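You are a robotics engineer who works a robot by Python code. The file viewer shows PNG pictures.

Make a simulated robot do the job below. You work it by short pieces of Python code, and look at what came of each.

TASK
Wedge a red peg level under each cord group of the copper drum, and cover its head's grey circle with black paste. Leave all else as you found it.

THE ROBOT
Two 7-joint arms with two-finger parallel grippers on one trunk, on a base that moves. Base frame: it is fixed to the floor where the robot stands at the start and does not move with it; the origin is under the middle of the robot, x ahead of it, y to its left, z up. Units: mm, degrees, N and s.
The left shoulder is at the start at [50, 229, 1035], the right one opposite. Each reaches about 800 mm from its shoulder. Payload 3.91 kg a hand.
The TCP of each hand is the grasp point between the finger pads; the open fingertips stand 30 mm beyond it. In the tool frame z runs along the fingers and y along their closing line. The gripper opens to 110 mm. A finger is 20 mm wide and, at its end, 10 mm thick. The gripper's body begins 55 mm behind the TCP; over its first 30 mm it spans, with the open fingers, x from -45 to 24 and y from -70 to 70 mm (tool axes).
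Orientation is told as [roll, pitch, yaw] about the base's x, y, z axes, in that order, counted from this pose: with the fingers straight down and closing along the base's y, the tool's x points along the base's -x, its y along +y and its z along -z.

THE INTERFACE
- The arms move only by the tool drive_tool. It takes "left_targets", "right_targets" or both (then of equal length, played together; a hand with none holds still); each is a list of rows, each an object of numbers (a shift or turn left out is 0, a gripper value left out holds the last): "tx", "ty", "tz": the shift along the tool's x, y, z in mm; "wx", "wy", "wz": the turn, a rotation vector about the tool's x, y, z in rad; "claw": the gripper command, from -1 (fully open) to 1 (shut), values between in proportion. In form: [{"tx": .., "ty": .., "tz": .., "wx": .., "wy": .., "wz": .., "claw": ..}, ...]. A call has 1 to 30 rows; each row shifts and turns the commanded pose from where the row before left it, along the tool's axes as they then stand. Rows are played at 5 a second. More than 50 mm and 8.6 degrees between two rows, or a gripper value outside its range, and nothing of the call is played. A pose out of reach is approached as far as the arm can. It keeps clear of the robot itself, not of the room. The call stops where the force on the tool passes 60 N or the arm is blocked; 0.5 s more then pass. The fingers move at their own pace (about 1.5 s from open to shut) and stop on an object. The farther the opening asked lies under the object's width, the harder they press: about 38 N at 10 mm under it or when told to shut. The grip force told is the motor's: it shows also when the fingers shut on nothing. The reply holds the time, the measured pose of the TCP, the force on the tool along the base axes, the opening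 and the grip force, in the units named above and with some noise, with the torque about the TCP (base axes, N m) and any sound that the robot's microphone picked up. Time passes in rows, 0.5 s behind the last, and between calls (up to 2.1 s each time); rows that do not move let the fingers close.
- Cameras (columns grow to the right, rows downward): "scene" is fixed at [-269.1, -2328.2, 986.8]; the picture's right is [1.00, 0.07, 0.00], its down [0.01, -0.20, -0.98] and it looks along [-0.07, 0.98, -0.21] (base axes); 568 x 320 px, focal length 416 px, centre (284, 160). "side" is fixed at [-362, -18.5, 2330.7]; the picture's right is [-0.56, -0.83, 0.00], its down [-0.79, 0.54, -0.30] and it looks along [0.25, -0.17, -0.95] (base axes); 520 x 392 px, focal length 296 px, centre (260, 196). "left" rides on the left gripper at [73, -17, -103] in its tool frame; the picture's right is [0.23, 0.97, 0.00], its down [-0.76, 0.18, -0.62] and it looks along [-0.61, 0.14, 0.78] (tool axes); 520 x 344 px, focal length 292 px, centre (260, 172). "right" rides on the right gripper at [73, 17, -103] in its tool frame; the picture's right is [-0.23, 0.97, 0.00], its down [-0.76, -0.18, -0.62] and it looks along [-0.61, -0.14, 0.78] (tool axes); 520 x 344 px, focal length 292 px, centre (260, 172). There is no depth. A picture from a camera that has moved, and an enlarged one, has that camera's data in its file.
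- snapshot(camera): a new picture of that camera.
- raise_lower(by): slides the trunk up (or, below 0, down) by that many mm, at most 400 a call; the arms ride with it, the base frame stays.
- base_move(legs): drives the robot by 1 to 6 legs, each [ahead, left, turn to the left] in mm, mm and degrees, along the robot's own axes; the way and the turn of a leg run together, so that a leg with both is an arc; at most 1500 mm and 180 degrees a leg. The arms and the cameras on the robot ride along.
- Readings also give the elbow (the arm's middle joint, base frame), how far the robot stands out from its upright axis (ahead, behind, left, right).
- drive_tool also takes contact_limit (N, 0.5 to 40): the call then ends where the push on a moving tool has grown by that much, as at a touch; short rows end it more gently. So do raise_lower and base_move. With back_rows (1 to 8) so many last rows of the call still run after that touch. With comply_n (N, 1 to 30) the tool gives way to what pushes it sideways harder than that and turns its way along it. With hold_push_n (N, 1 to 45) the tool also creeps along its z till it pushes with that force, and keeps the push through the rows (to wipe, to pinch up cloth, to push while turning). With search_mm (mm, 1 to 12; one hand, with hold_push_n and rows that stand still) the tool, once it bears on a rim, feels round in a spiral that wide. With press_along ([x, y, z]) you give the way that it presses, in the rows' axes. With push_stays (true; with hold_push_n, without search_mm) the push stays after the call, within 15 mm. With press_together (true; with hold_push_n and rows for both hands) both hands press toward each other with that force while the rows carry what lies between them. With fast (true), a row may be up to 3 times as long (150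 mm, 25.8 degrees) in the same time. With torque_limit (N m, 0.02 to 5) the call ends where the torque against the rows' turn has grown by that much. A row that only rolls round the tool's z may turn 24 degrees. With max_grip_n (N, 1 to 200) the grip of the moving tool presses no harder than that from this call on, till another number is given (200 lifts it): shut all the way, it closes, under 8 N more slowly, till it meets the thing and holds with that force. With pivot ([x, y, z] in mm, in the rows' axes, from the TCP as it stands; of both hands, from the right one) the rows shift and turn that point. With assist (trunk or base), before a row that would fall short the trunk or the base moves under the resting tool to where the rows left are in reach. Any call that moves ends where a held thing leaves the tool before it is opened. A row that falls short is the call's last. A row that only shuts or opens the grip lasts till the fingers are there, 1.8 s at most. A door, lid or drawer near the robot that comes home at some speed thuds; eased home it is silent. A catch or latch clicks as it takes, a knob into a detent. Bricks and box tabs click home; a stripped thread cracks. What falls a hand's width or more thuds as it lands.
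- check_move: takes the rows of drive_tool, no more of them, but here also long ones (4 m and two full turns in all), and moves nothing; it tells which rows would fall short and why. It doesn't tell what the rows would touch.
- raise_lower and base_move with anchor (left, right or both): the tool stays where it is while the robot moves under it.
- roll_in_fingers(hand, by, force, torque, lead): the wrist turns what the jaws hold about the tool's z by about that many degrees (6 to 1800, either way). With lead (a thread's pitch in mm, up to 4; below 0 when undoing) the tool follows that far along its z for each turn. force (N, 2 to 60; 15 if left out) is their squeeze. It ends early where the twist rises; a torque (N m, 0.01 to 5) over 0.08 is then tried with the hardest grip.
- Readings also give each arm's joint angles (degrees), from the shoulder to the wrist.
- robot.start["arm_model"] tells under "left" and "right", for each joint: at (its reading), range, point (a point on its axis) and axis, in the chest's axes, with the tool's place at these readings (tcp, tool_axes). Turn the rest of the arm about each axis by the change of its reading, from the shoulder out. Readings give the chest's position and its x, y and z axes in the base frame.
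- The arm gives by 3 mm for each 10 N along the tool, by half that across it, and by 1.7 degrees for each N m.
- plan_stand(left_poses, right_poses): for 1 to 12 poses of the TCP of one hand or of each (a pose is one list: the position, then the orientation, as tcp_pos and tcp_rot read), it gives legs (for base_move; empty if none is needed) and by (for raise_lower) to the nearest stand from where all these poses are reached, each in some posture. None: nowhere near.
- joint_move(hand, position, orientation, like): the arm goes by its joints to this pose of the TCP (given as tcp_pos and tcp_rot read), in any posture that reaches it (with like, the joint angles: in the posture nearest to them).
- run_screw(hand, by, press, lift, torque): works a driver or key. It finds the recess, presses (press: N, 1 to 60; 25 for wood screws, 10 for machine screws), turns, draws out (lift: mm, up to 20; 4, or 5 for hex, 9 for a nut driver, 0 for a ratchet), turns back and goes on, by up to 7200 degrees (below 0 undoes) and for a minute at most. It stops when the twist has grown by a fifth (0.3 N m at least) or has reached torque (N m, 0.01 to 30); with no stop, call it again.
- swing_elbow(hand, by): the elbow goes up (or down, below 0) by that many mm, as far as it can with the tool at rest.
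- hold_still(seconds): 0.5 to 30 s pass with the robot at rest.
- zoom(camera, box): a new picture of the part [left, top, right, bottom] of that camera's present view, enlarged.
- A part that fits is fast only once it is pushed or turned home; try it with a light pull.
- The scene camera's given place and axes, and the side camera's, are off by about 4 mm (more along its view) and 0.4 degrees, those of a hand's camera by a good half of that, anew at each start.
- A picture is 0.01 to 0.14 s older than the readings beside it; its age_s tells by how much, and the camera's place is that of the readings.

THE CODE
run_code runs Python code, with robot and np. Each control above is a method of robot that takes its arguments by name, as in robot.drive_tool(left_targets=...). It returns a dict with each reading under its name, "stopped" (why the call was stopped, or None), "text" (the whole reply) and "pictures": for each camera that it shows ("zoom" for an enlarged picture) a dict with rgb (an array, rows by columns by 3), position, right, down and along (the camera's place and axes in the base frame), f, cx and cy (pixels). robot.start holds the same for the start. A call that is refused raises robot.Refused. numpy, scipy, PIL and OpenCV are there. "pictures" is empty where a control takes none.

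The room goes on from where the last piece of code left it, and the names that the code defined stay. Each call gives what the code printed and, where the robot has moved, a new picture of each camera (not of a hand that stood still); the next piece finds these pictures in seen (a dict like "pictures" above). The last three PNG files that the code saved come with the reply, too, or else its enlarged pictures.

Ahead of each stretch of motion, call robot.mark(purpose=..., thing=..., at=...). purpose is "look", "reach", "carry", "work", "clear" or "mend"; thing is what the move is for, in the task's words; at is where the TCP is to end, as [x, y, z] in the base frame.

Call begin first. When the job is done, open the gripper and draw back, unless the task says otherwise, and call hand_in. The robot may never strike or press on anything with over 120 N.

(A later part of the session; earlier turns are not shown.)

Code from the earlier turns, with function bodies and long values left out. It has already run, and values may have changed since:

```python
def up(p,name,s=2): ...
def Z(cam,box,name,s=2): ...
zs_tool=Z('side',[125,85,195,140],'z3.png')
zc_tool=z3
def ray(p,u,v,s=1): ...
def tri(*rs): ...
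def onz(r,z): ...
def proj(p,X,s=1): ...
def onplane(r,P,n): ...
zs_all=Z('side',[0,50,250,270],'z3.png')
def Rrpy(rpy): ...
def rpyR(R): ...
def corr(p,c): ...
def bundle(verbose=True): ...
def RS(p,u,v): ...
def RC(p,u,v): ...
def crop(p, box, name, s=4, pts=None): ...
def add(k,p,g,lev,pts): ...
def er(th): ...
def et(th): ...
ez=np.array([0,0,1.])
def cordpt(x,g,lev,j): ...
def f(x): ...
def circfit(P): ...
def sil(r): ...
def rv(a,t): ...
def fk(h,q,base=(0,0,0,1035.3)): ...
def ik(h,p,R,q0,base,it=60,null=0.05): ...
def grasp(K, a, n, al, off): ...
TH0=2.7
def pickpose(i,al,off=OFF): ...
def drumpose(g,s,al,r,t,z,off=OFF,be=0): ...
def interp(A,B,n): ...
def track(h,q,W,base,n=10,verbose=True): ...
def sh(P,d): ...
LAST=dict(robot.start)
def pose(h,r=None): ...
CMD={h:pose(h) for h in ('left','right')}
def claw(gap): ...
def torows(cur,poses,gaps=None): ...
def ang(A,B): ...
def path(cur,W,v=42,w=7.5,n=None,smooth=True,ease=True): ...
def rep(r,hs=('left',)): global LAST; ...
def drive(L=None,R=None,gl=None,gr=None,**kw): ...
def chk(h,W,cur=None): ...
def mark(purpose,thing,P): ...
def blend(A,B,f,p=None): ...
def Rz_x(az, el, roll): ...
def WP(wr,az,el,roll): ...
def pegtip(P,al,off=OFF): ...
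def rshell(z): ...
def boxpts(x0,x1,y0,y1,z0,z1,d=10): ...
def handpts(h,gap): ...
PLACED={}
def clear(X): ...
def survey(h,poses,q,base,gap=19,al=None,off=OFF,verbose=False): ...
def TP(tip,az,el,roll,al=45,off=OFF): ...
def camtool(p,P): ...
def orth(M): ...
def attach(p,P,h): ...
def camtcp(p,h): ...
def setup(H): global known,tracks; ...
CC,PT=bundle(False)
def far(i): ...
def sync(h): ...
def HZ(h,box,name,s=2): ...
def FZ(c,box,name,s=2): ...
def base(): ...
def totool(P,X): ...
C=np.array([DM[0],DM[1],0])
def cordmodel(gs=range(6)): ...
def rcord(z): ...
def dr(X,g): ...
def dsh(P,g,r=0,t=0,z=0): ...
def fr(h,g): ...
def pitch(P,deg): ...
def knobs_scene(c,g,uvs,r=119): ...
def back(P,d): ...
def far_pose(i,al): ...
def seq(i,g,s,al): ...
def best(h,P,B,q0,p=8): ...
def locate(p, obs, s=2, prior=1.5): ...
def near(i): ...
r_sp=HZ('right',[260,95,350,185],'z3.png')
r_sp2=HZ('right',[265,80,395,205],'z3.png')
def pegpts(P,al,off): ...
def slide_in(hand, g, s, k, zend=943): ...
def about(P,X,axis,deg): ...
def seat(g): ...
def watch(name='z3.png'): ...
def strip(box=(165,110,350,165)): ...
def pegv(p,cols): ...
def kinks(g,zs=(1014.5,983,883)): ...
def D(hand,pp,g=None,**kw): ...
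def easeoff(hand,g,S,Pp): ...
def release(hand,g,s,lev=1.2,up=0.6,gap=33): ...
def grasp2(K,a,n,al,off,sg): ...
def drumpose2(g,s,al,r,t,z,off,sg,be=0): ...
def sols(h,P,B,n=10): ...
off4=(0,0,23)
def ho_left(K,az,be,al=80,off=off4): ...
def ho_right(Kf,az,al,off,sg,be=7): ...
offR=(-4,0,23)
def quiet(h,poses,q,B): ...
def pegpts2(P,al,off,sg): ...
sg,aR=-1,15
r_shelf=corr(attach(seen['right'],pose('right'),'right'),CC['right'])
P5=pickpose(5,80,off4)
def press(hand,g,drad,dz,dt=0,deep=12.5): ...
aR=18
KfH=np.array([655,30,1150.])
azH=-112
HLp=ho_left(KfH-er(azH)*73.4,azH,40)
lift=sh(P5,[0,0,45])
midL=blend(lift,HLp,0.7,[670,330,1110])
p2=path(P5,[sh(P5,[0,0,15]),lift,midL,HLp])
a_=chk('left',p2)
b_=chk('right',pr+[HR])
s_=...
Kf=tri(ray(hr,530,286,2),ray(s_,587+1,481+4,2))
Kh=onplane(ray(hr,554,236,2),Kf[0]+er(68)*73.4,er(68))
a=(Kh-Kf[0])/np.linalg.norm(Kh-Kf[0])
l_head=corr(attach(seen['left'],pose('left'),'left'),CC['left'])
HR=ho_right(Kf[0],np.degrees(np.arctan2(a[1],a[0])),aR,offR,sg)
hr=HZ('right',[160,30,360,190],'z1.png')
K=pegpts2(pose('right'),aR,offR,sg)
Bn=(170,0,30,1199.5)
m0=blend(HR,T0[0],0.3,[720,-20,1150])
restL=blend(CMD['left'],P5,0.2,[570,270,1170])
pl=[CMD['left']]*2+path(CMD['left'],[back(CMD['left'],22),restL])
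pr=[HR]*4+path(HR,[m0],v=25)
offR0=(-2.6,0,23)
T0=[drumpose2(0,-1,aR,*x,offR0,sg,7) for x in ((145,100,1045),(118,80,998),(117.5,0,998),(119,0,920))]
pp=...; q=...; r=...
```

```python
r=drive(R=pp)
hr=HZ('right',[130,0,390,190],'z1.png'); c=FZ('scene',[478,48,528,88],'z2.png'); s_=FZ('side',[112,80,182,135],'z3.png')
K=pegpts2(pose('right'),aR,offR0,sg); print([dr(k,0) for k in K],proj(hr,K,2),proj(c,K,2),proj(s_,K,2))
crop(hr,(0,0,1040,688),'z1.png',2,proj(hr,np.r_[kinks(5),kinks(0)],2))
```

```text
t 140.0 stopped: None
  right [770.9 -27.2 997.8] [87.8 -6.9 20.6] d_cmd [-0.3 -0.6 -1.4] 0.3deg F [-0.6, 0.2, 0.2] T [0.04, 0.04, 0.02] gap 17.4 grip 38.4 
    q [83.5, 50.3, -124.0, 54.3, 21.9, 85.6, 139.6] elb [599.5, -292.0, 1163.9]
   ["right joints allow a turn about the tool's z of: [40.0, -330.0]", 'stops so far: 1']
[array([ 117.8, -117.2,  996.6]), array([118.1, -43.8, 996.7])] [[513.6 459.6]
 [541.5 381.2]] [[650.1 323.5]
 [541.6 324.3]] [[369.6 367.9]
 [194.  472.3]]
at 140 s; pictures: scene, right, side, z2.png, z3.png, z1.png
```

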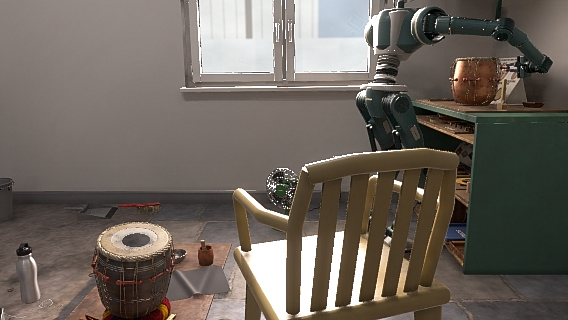

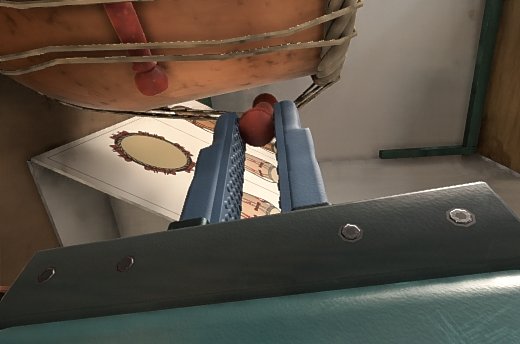

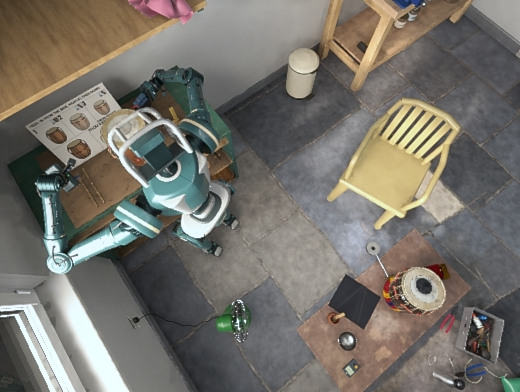

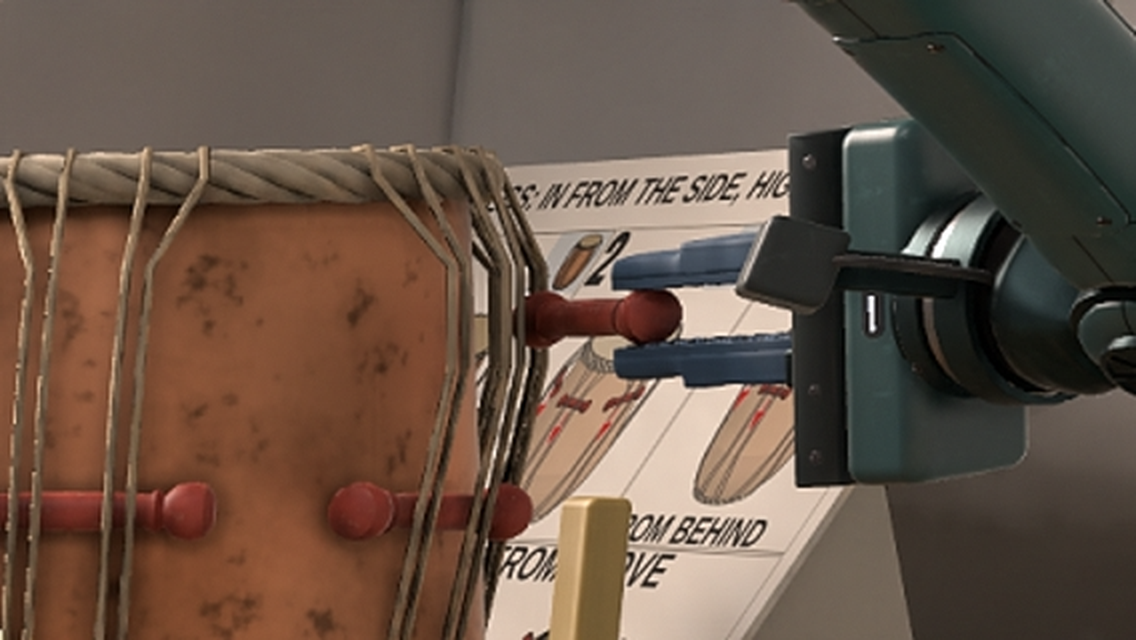

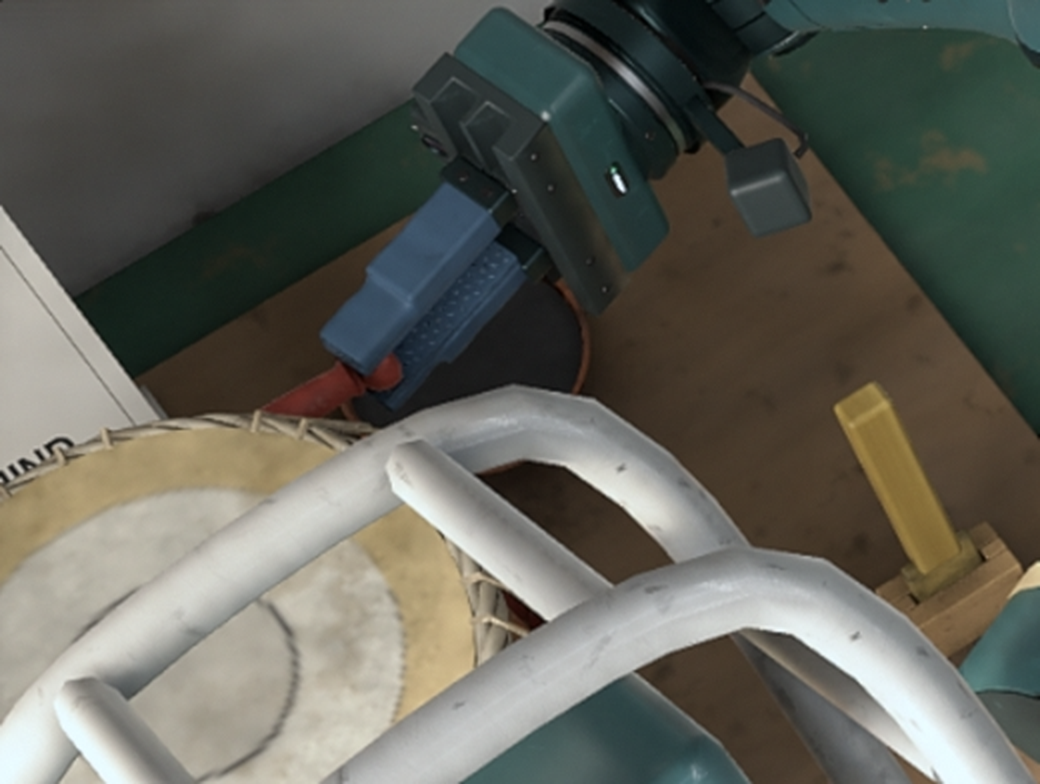

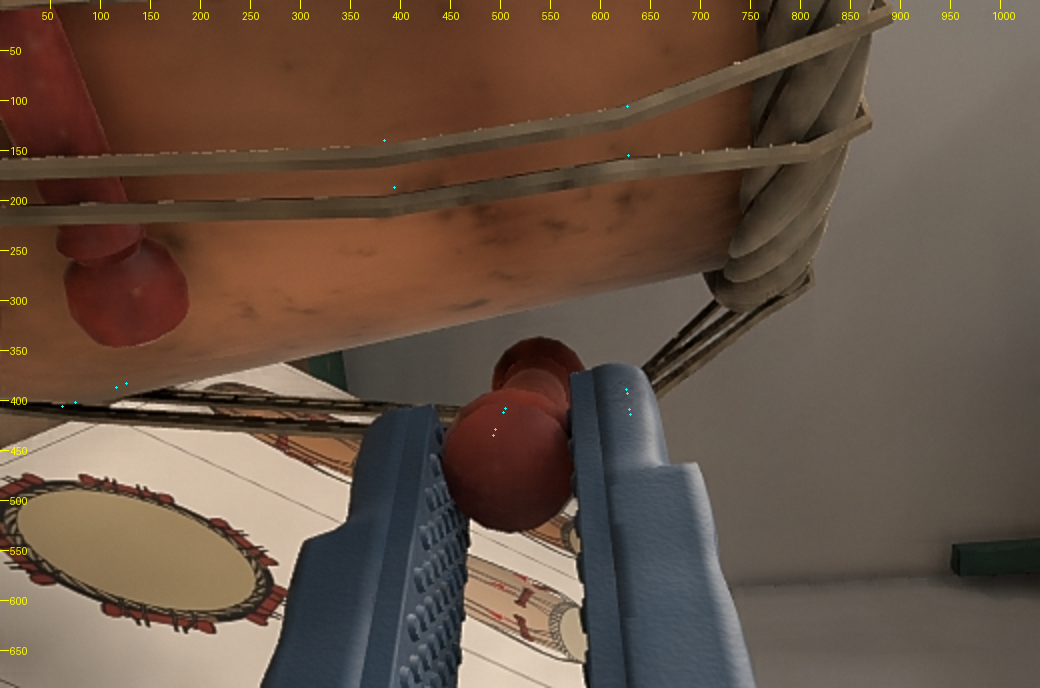

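```python
Kh=tri(ray(c,652,317,2),ray(s_,375,367,2)); print(dr(Kh[0],0),Kh[1])
k=dr(onplane(ray(c,542,320,2),Kh[0]+et(TH0)*73.4,et(TH0)),0); print(k)
assert abs(k[0]-117.5)<2.5
r=slide_in('right',0,-1,k,zend=944)
hr=HZ('right',[100,0,460,220],'z1.png'); c=FZ('scene',[478,58,528,98],'z2.png'); s_=FZ('side',[112,80,202,150],'z3.png')
K=pegpts2(pose('right'),aR,offR0,sg); print([dr(k,0) for k in K],proj(c,K,2))
crop(hr,(0,0,1040,688),'z1.png',2,proj(hr,np.r_[kinks(5),kinks(0)],2))
```

```text
[ 116.4 -119.2  998.3] [0.7481222761097341, 0.748122276109473]
[117.  -45.8 998.1]
t 146.0 stopped: None
  right [769.3  57.6 946.9] [87.8 -6.9 20.8] d_cmd [0.2 1.6 1.9] 0.2deg F [-0.8, 0.1, 0.4] T [0.02, -0.01, 0.05] gap 17.3 grip 38.4 
    q [74.1, 36.3, -119.1, 42.6, 24.2, 82.4, 138.0] elb [607.9, -222.5, 1121.1]
   ["right joints allow a turn about the tool's z of: [40.0, -330.0]", 'stops so far: 1']
  F r,t,z [-0.8  0.1  0.4]  T r,t,z [0.02, -0.01, 0.05]
[array([120.1, -32.4, 945.7]), array([120.1,  41. , 945.8])] [[515.2 316.4]
 [414.4 312.5]]
at 146 s; pictures: scene, right, side, z2.png, z3.png, z1.png
```

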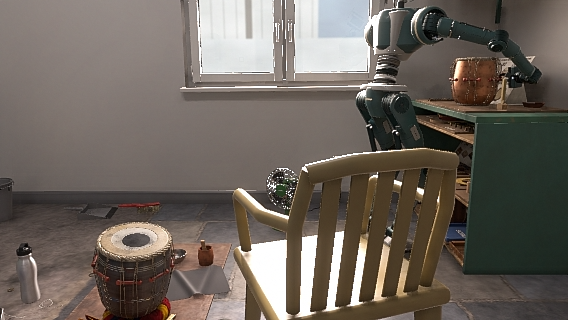

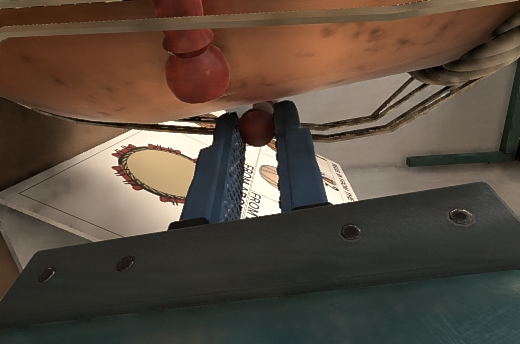

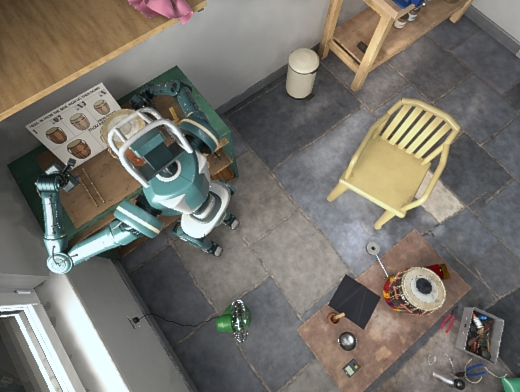

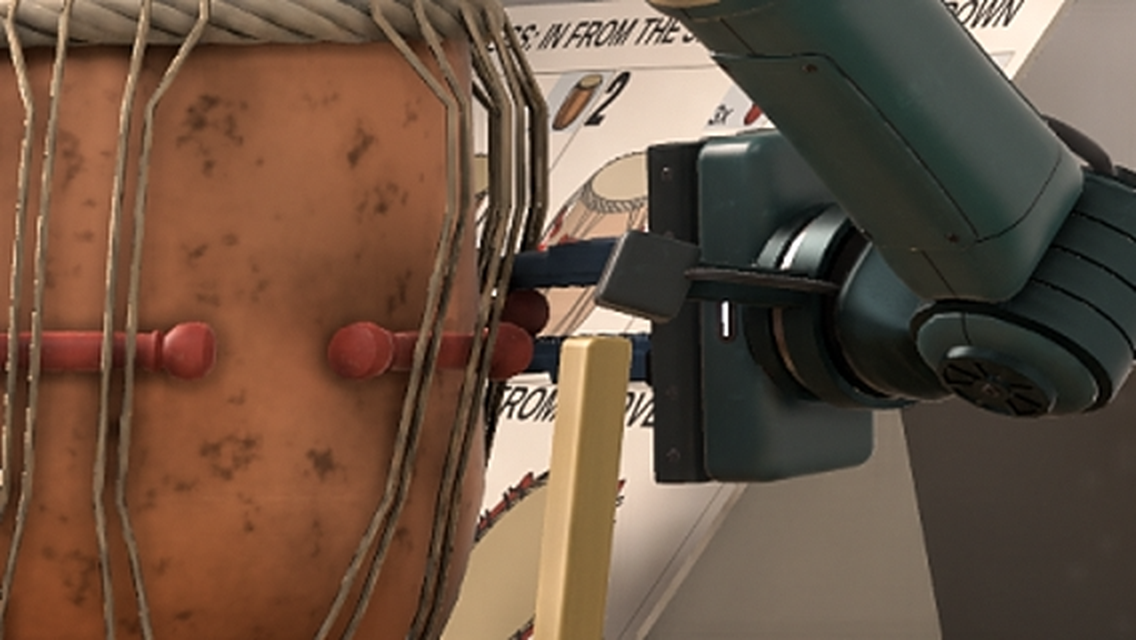

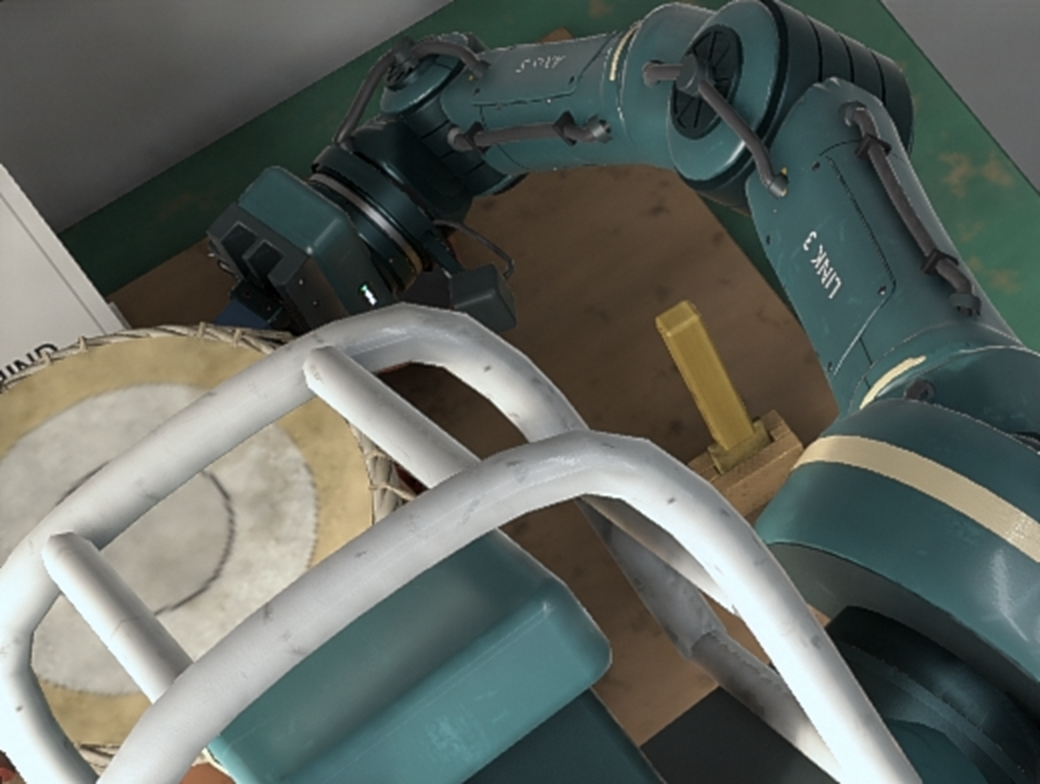

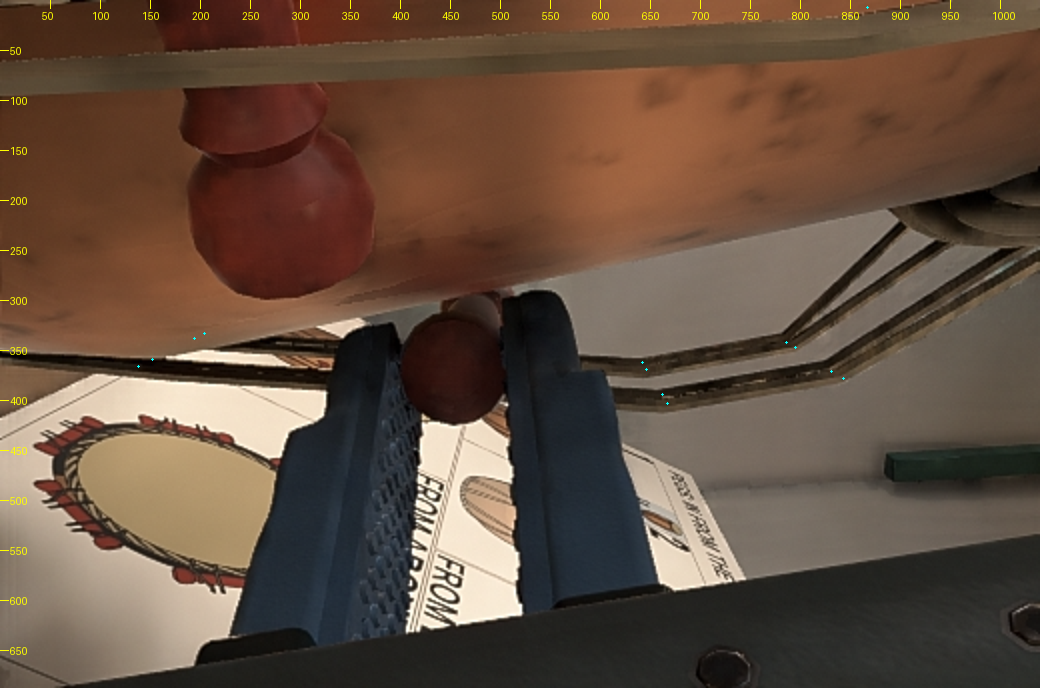

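```python
S,Pp=press('right',0,0.3,11,-0.5,deep=13)
hr=HZ('right',[100,0,460,220],'z1.png'); print([dr(k,0) for k in pegpts2(pose('right'),aR,offR0,sg)])
if LAST['right_wrist_force'][2]>14:
    easeoff('right',0,S,Pp)
c=FZ('scene',[478,58,528,98],'z2.png')
hr=HZ('right',[100,0,460,220],'z3.png'); K=pegpts2(pose('right'),aR,offR0,sg); print([dr(k,0) for k in K],proj(c,K,2))
```

```text
t 147.7 stopped: None
  right [769.2  57.8 932.7] [86.1 -7.5 21.5] d_cmd [-0.3  2.3 11.7] 2.7deg F [-2.5, -3.3, 20.7] T [1.03, 0.24, 0.15] gap 17.5 grip 38.4 
    q [72.5, 34.4, -119.1, 38.7, 23.2, 83.4, 137.6] elb [605.2, -213.0, 1110.8]
   ["right joints allow a turn about the tool's z of: [40.0, -330.0]", 'stops so far: 1']
  F r,t,z [-2.7 -3.2 20.7]  T r,t,z [1.04, 0.19, 0.15]
[array([119.8, -32.4, 930.8]), array([119.3,  41. , 929.1])]
t 148.9 stopped: None
  right [769.3  57.8 933.2] [86.9 -7.  21.1] d_cmd [-0.1  2.3  1.4] 0.6deg F [-3.2, -1.5, 3.6] T [0.15, 0.11, -0.02] gap 17.5 grip 38.2 
    q [72.3, 34.7, -118.6, 39.3, 23.4, 83.5, 138.0] elb [607.7, -213.9, 1112.7]
   ["right joints allow a turn about the tool's z of: [40.0, -330.0]", 'stops so far: 1']
  F r,t,z [-3.3 -1.3  3.6]  T r,t,z [0.16, 0.1, -0.02]
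[array([120. , -32.3, 931.6]), array([119.8,  41.1, 930.7])] [[510.5 358.1]
 [409.  356. ]]
at 149 s; pictures: scene, right, side, z1.png, z2.png, z3.png
```

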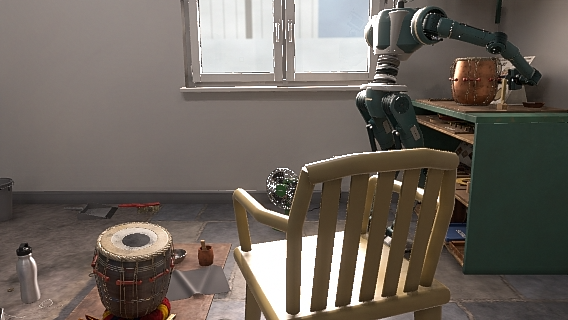

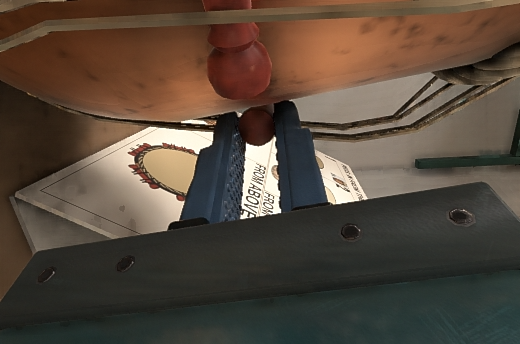

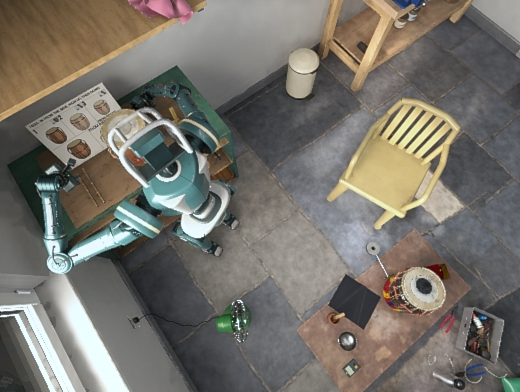

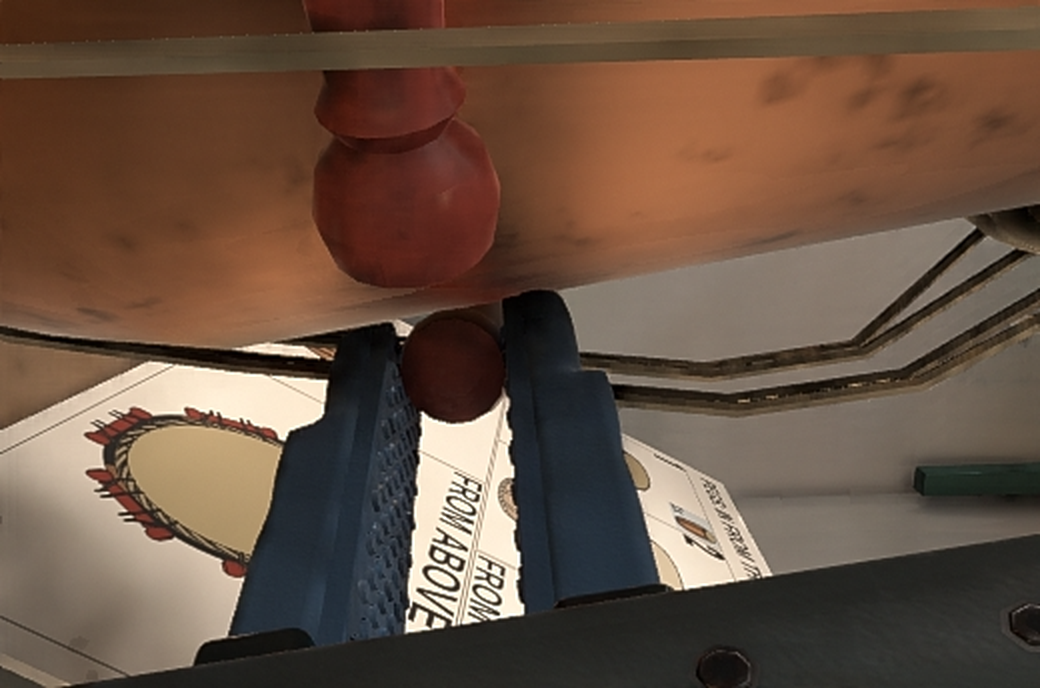

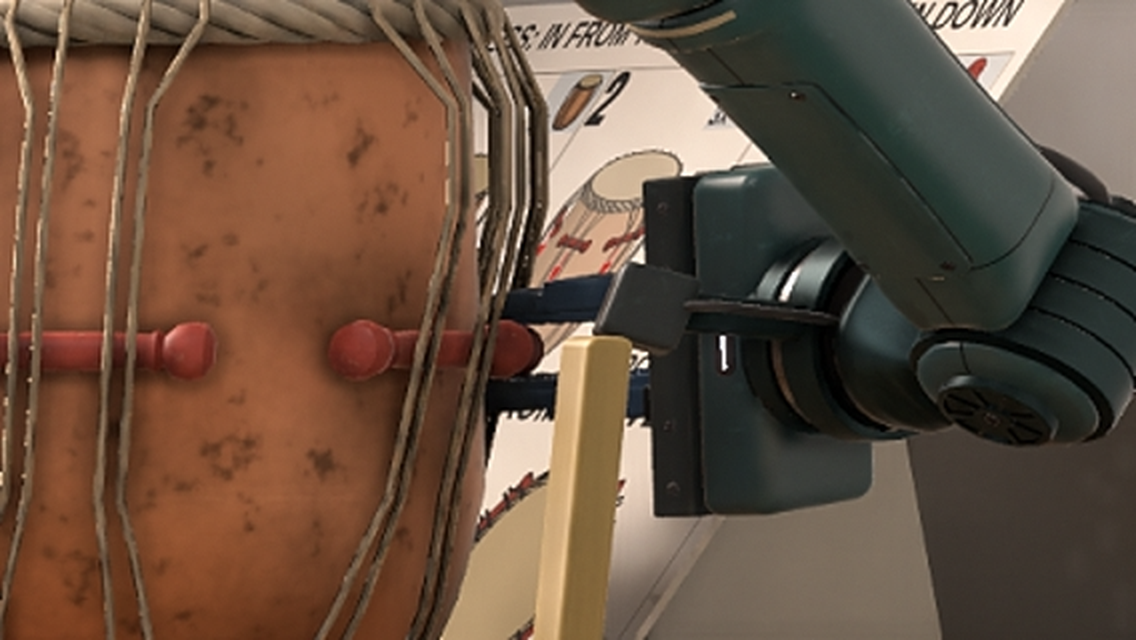

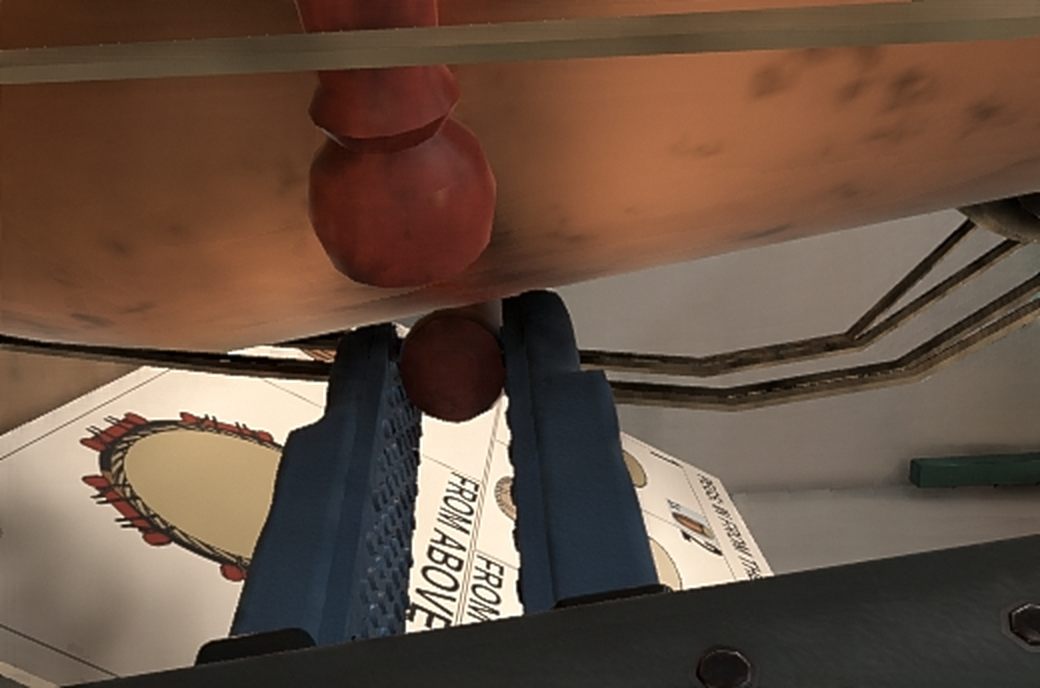

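```python
A=CMD['right']; Lv=about(dsh(A,0,-1.0,-0.3,0.6),seat(0),er(TH0),-1.0)
mark('clear','red peg',back(Lv,28))
r=drive(R=[Lv,Lv,Lv]+path(Lv,[dsh(back(Lv,26),0,12)],v=18),gr=[None,36]); PLACED[0]=934
hr=HZ('right',[160,0,380,160],'z1.png'); c=FZ('scene',[490,70,550,115],'z2.png'); cs=FZ('scene',[400,0,568,100],'z3.png')
print('top',tri(RS(zs_tool,678,333),RC(zc_tool,461,311),ray(r_sp,571,558,2),ray(r_sp2,390,356,2)))
print('handle',[onz(ray(r_sp,*uv,2),941) for uv in [(521,546),(611,522),(622,570),(529,592)]])
bl=[onz(ray(r_sp,*uv,2),820) for uv in [(387,237),(605,185),(621,271),(407,322)]]; print('block',bl,np.mean(bl,0))
bl2=[onz(RS(zs_tool,*uv),820) for uv in [(691,519),(800,450),(833,492),(724,563)]]; print('block side',bl2,np.mean(bl2,0))
print('slot',[onz(ray(r_sp,*uv,2),820) for uv in [(431,259),(435,283),(570,226),(575,248)]])
print('ferrule',[onz(ray(r_sp,*uv,2),838) for uv in [(449,312),(578,283)]])
print('handle scene',[onplane(RC(zc_tool,*uv),np.array([0,-153.5,0]),np.array([0,1.,0])) for uv in [(461,315),(441,530),(438,570),(435,634)]])
print('dish',circfit([onz(ray(r_sp2,*uv,2),818) for uv in [(556,550),(590,478),(690,439),(770,460),(801,515),(760,590),(660,624),(585,600)]]))
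print('dish side',circfit([onz(RS(zs_tool,*uv),818) for uv in [(149,300),(190,218),(285,180),(370,205),(405,275),(370,355),(300,394)]]))
print('head',circfit([onz(ray(l_head,*uv),1053) for uv in [(344,120),(360,80),(412,55),(465,80),(479,118),(460,163),(405,179),(360,160)]]))
print('shelf edge',[onz(RS(zs_all,*uv),z) for z in (1450,1550) for uv in [(0,250),(452,0)]])
```

```text
t 150.8 stopped: None
  right [788.7  32.8 936.2] [85.5 -6.5 21.3] d_cmd [-0.8  1.4  0.8] 0.3deg F [0.2, 0.1, 0.6] T [-0.01, 0.0, 0.01] gap 36.3 grip 0.1 
    q [70.9, 32.8, -118.4, 28.7, 22.5, 90.4, 141.2] elb [602.8, -205.7, 1106.0]
   ["right joints allow a turn about the tool's z of: [30.0, -320.0]", 'stops so far: 1']
top (array([ 684.1, -151.8,  942.7]), [2.0439080151637423, 1.2950778869433293, 1.570065678966255, 1.2086227586257878])
handle [array([ 679.1, -159.8,  941. ]), array([ 677.2, -141.6,  941. ]), array([ 689.9, -140.7,  941. ]), array([ 691.3, -159.8,  941. ])]
block [array([ 673.3, -177.1,  820. ]), array([ 671.2, -124. ,  820. ]), array([ 695.7, -122.8,  820. ]), array([ 698.2, -176.3,  820. ])] [ 684.6 -150.1  820. ]
block side [array([ 696.6, -126.8,  820. ]), array([ 699.3, -179.8,  820. ]), array([ 674.4, -181. ,  820. ]), array([ 671. , -127.8,  820. ])] [ 685.3 -153.9  820. ]
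slot [array([ 681.8, -167.7,  820. ]), array([ 688.7, -167.8,  820. ]), array([ 680.3, -133.5,  820. ]), array([ 686.7, -133. ,  820. ])]
ferrule [array([ 686.4, -165.7,  838. ]), array([ 685.4, -134.7,  838. ])]
handle scene [array([ 684.9, -153.5,  941.4]), array([ 686.3, -153.5,  842.2]), array([ 686.9, -153.5,  823.5]), array([ 688.7, -153.5,  793.5])]
dish (array([890.5, -35.3]), np.float64(52.7514978587955), array([-0. ,  1.6,  0. , -1.4, -0.3,  1.5,  0.1, -1.7]))
dish side (array([892.4, -39.1]), np.float64(53.21186505608827), array([-0.1,  0.1, -0. ,  0. , -0.1,  0.1,  0. ]))
head (array([638.2, 106.9]), np.float64(39.88822242641099), array([ 0.1,  0.4,  0.5, -1.2, -0.3,  1.6, -0.7, -0.4]))
shelf edge [array([ 592.8,  400.1, 1450. ]), array([ 614.5,  -92.3, 1450. ]), array([ 484.4,  353.1, 1550. ]), array([ 503.6,  -83.7, 1550. ])]
at 151 s; pictures: scene, right, side, z1.png, z2.png, z3.png
```

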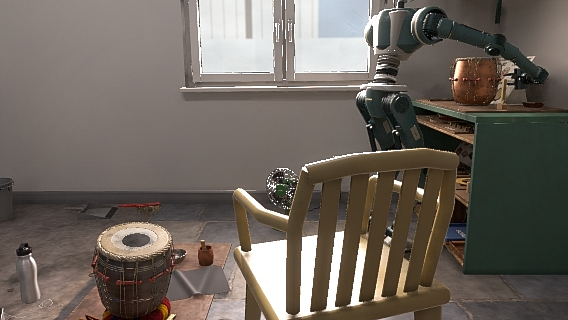

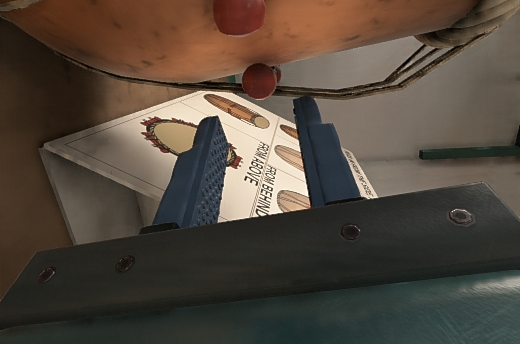

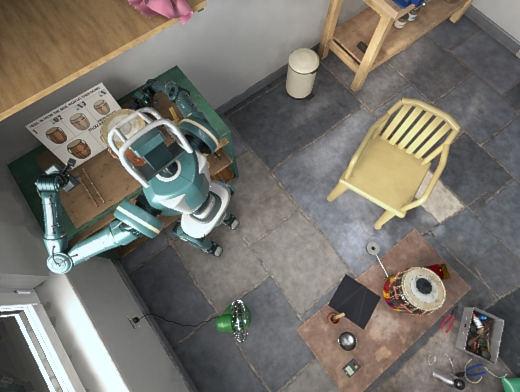

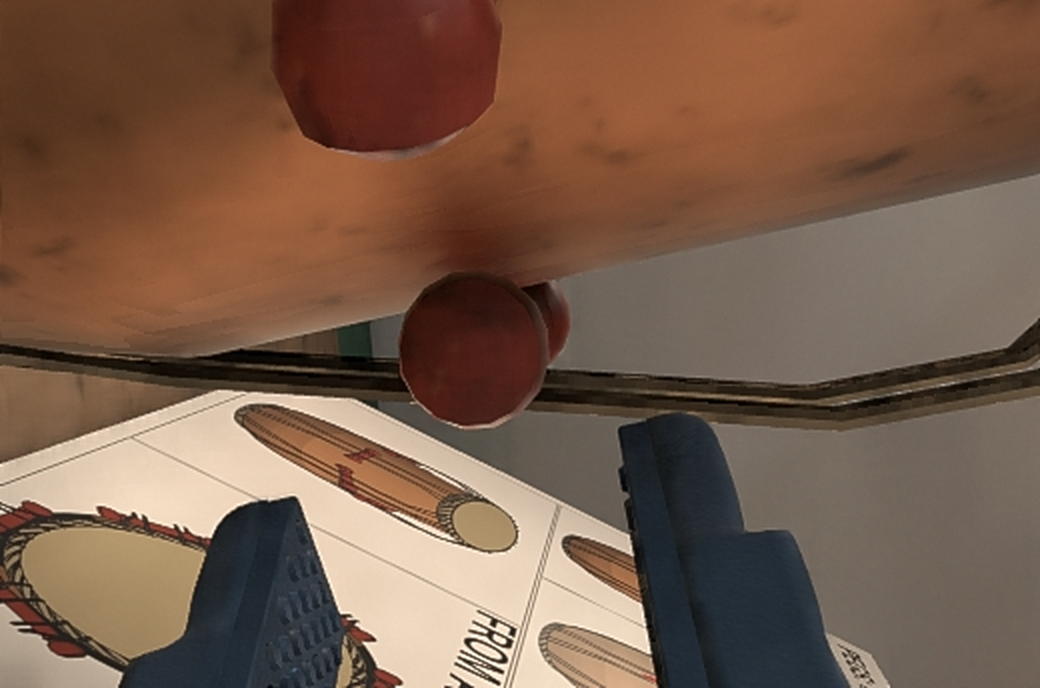

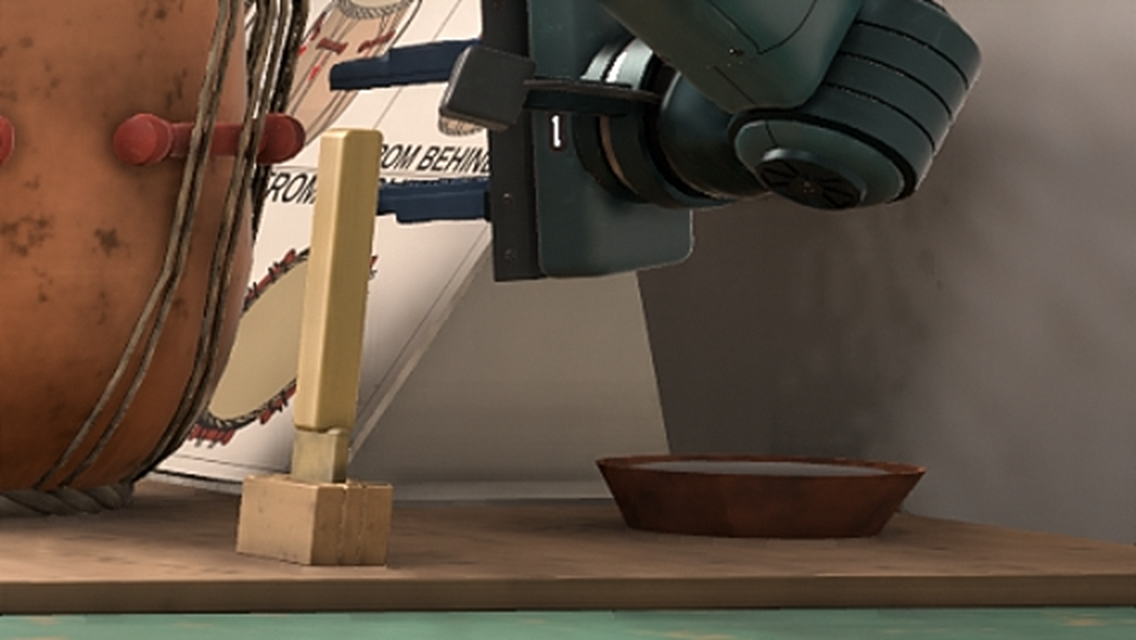

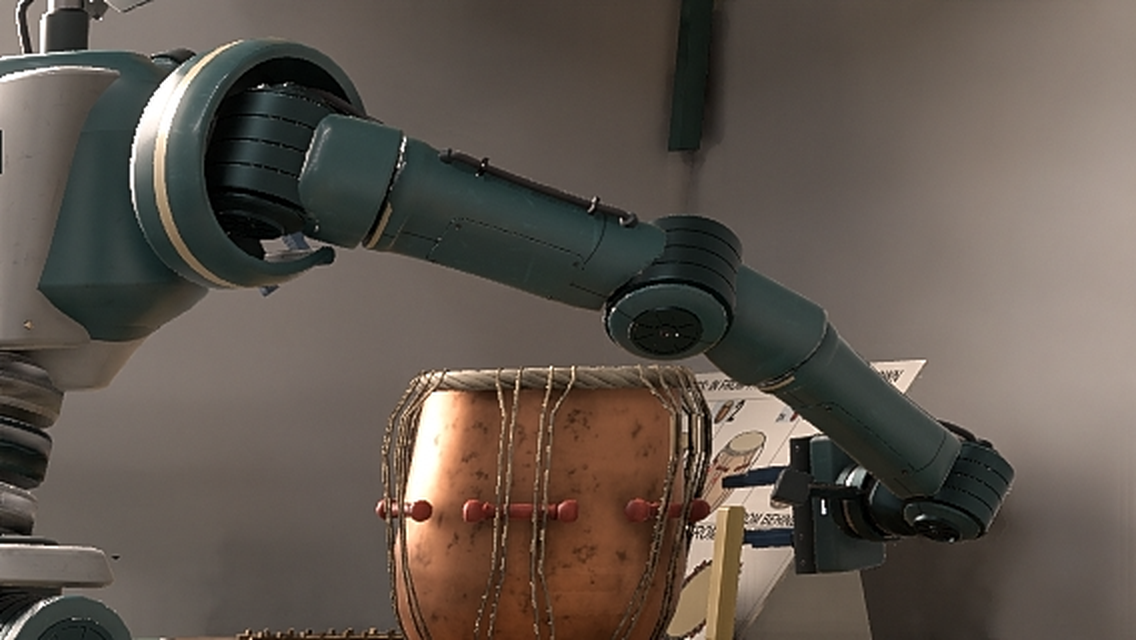

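```python
print([dr(onplane(ray(hr,*uv,2),C+et(TH0)*t,et(TH0)),0) for uv,t in (((473,350),-36.7),((519,329),36.7))])
rn=corr(attach(seen['right'],pose('right'),'right'),CC['right'])
Bk=tri(ray(cs,684,150,2),ray(rn,421,154),ray(r_shelf,317,70)); print('bracket',Bk)
top=onplane(ray(r_shelf,407,62),Bk[0],et(TH0)); print('shelf underside',top)
print('edge',[onz(RS(zs_all,*uv),top[2]) for uv in [(0,250),(452,0)]])
```

```text
[array([118.2, -36.7, 933.8]), array([119.3,  36.7, 933.7])]
bracket (array([ 999.5,  772.2, 1303.4]), [2.82809779219775, 0.9845909986790795, 2.752734354223634])
shelf underside [1000.6  772.3 1594.2]
edge [array([ 436.5,  332.4, 1594.2]), array([ 454.6,  -79.8, 1594.2])]
at 151 s; pictures: none, as the robot has not moved
```

```python
def Rsp(yaw=0,lean=0,side=0):
    # spatula frame: tool z down, camera side toward -y turned by yaw; lean>0 tips the blade's end toward +x (of that turned frame)
    x=-et(TH0+yaw); z=-ez; R=np.stack([x,np.cross(z,x),z],1)
    return rv(et(TH0+yaw),-np.radians(lean))@rv(er(TH0+yaw),np.radians(side))@R
SP=np.array([684.5,-152.5,925.]); G=(SP,Rsp()); preG=sh(G,[0,0,62]); LT=132
def tip(X,R): return (np.array(X,float)-R[:,2]*LT,R)
A=CMD['right']
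W=[blend(A,preG,0.25,[795,0,1005]),blend(A,preG,0.7,[740,-100,1030]),preG]
pp=path(A,W,v=34); q=survey('right',pp,LAST['right_joint angles'],base(),36,verbose=True)
DISH=np.array([892,-38,810.]); HEAD=np.array([637.6,105.3,1053])
seqs=[G,sh(G,[0,0,50]),tip(DISH+[0,0,40],Rsp(0,15)),tip(DISH,Rsp(0,15)),tip([830,-40,1000],Rsp(0,15)),tip([740,30,1090],Rsp(0,15)),tip(HEAD+[40,0,0],Rsp(0,15)),tip(HEAD+[-40,0,0],Rsp(0,15)),tip(HEAD+[-40,0,0],Rsp(0,0)),tip(HEAD+[40,0,0],Rsp(0,0))]
q,_=track('right',q,[(str(i),w) for i,w in enumerate(seqs)],base())
rr=chk('right',pp+seqs)
```

```text
0 [791.7  27.6 949.5] [  74.   35. -119.   32.   19.   89.  141.] 0 [ 609. -214. 1119.]
1 [794.1  19.5 973.9] [  80.   37. -120.   36.   12.   89.  141.] 0 [ 614. -224. 1146.]
2 [794.9  10.1 993.6] [  85.   39. -121.   39.    6.   89.  141.] 0 [ 616. -232. 1169.]
3 [ 795.    -0.6 1005.4] [  89.   40. -122.   41.   -1.   89.  140.] 0 [ 616. -237. 1186.]
4 [ 792.5  -13.5 1012. ] [  93.   42. -123.   45.   -8.   89.  138.] 0 [ 615. -246. 1202.]
5 [ 786.1  -29.1 1017.8] [  97.   45. -124.   50.  -15.   87.  137.] 0 [ 610. -261. 1218.]
6 [ 776.9  -46.1 1022.6] [ 101.   48. -124.   57.  -22.   85.  137.] 0 [ 603. -280. 1233.]
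7 [ 765.9  -63.7 1026.4] [ 106.   52. -125.   65.  -30.   83.  137.] 0 [ 593. -300. 1245.]
8 [ 754.2  -80.8 1028.8] [ 110.   56. -126.   72.  -38.   82.  138.] 0 [ 582. -320. 1254.]
9 [ 742.7  -96.4 1030. ] [ 113.   59. -126.   79.  -47.   81.  140.] 0 [ 571. -337. 1258.]
10 [ 731.6 -110.2 1028.1] [ 116.   63. -125.   86.  -55.   80.  141.] 0 [ 561. -353. 1259.]
11 [ 719.2 -123.3 1020.6] [ 117.   66. -125.   94.  -64.   80.  143.] 0 [ 550. -368. 1255.]
12 [ 705.6 -135.7 1008.7] [ 118.   70. -125.  101.  -73.   79.  145.] 0 [ 539. -382. 1248.]
13 [ 691.2 -147.4  994.1] [ 117.   73. -125.  109.  -83.   79.  147.] 0 [ 529. -395. 1239.]
14 [ 684.5 -152.5  987. ] [ 115.   75. -123.  112.  -87.   79.  148.] 0 [ 524. -401. 1232.]
n 15 ikerr 0 near: [('fing-shell', 31, 0), ('fing-cord', 29, 5), ('fing-peg', 19, 0), ('fing-spat', 15, 14)] 
  qmin [  74.   35. -126.   32.  -87.   79.  137.] qmax [ 118.   75. -119.  112.   19.   89.  148.]
0 err 0/0 [  95.   74. -112.  110.  -95.   73.  149.] elb [ 531. -396. 1202.] wr [ 684. -152. 1115.]
1 err 0/0 [  94.   77. -102.  112.  -92.   83.  148.] elb [ 523. -403. 1204.] wr [ 684. -152. 1165.]
2 err 0/0 [  89.   46.  -97.   72. -100.   74.  142.] elb [ 610. -264. 1197.] wr [ 809.  -42. 1161.]
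3 err 0/0 [  84.   45.  -95.   71. -103.   70.  142.] elb [ 610. -261. 1174.] wr [ 809.  -42. 1121.]
4 err 0/0 [103.  52. -89.  88. -95.  94. 148.] elb [ 595. -296. 1248.] wr [ 747.  -44. 1311.]
5 err 0/0 [120.  42. -94.  94. -81. 100. 164.] elb [ 587. -255. 1321.] wr [ 657.   26. 1401.]
6 err 0/0 [ 140.   23. -125.   99.  -61.   74.  172.] elb [ 534. -188. 1418.] wr [ 594.  101. 1364.]
7 err 0/0 [ 159.   11. -137.  111.  -42.   60.  172.] elb [ 443. -166. 1482.] wr [ 514.  101. 1364.]
8 err 0/0 [ 146.   19. -133.   96.  -38.   74.  162.] elb [ 510. -175. 1441.] wr [ 598.  105. 1375.]
9 err 0/0 [ 134.   21. -128.   80.  -47.   83.  155.] elb [ 552. -167. 1398.] wr [ 678.  105. 1375.]
every row is in reach
at 151 s; pictures: scene, side
```

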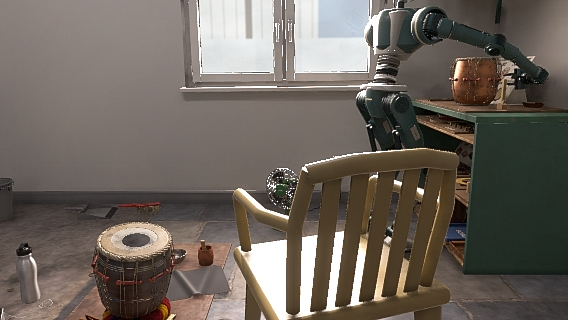

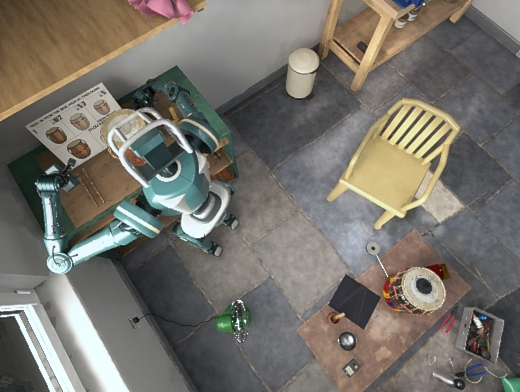

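```python
mark('reach','spatula for the black paste',G)
r=drive(R=pp)
hr=HZ('right',[170,10,370,170],'z1.png'); c=FZ('scene',[475,55,535,112],'z2.png')
Pn=pose('right'); g_=LAST['right_finger_gap']/2+0.6; tips=np.array([[10,g_,30],[10,-g_,30],[-10,g_,30],[-10,-g_,30]])@Pn[1].T+Pn[0]; print(proj(c,tips,2))
print(proj(hr,np.array([[684.5,-152.5,942],[684.5,-152.5,820]]),2),proj(c,np.array([684.5,-152.5,942]),2))
```

```text
t 154.2 stopped: None
  right [ 684.  -151.9  987. ] [ 0.2 -0.2 92.3] d_cmd [-0.5  0.6  0. ] 0.5deg F [0.0, -0.4, -0.4] T [-0.02, 0.04, 0.01] gap 36.3 grip 0.1 
    q [115.4, 74.1, -123.5, 111.9, -87.0, 79.0, 148.6] elb [524.4, -399.9, 1232.1]
   ["right joints allow a turn about the tool's z of: [20.0, -320.0]", 'stops so far: 1']
[[532.7 239.6]
 [619.2 239.8]
 [510.9 238.8]
 [596.5 239. ]]
[[468.8 429.9]
 [469.7 155.9]] [[563.1 273.9]]
at 154 s; pictures: scene, right, side, z1.png, z2.png
```

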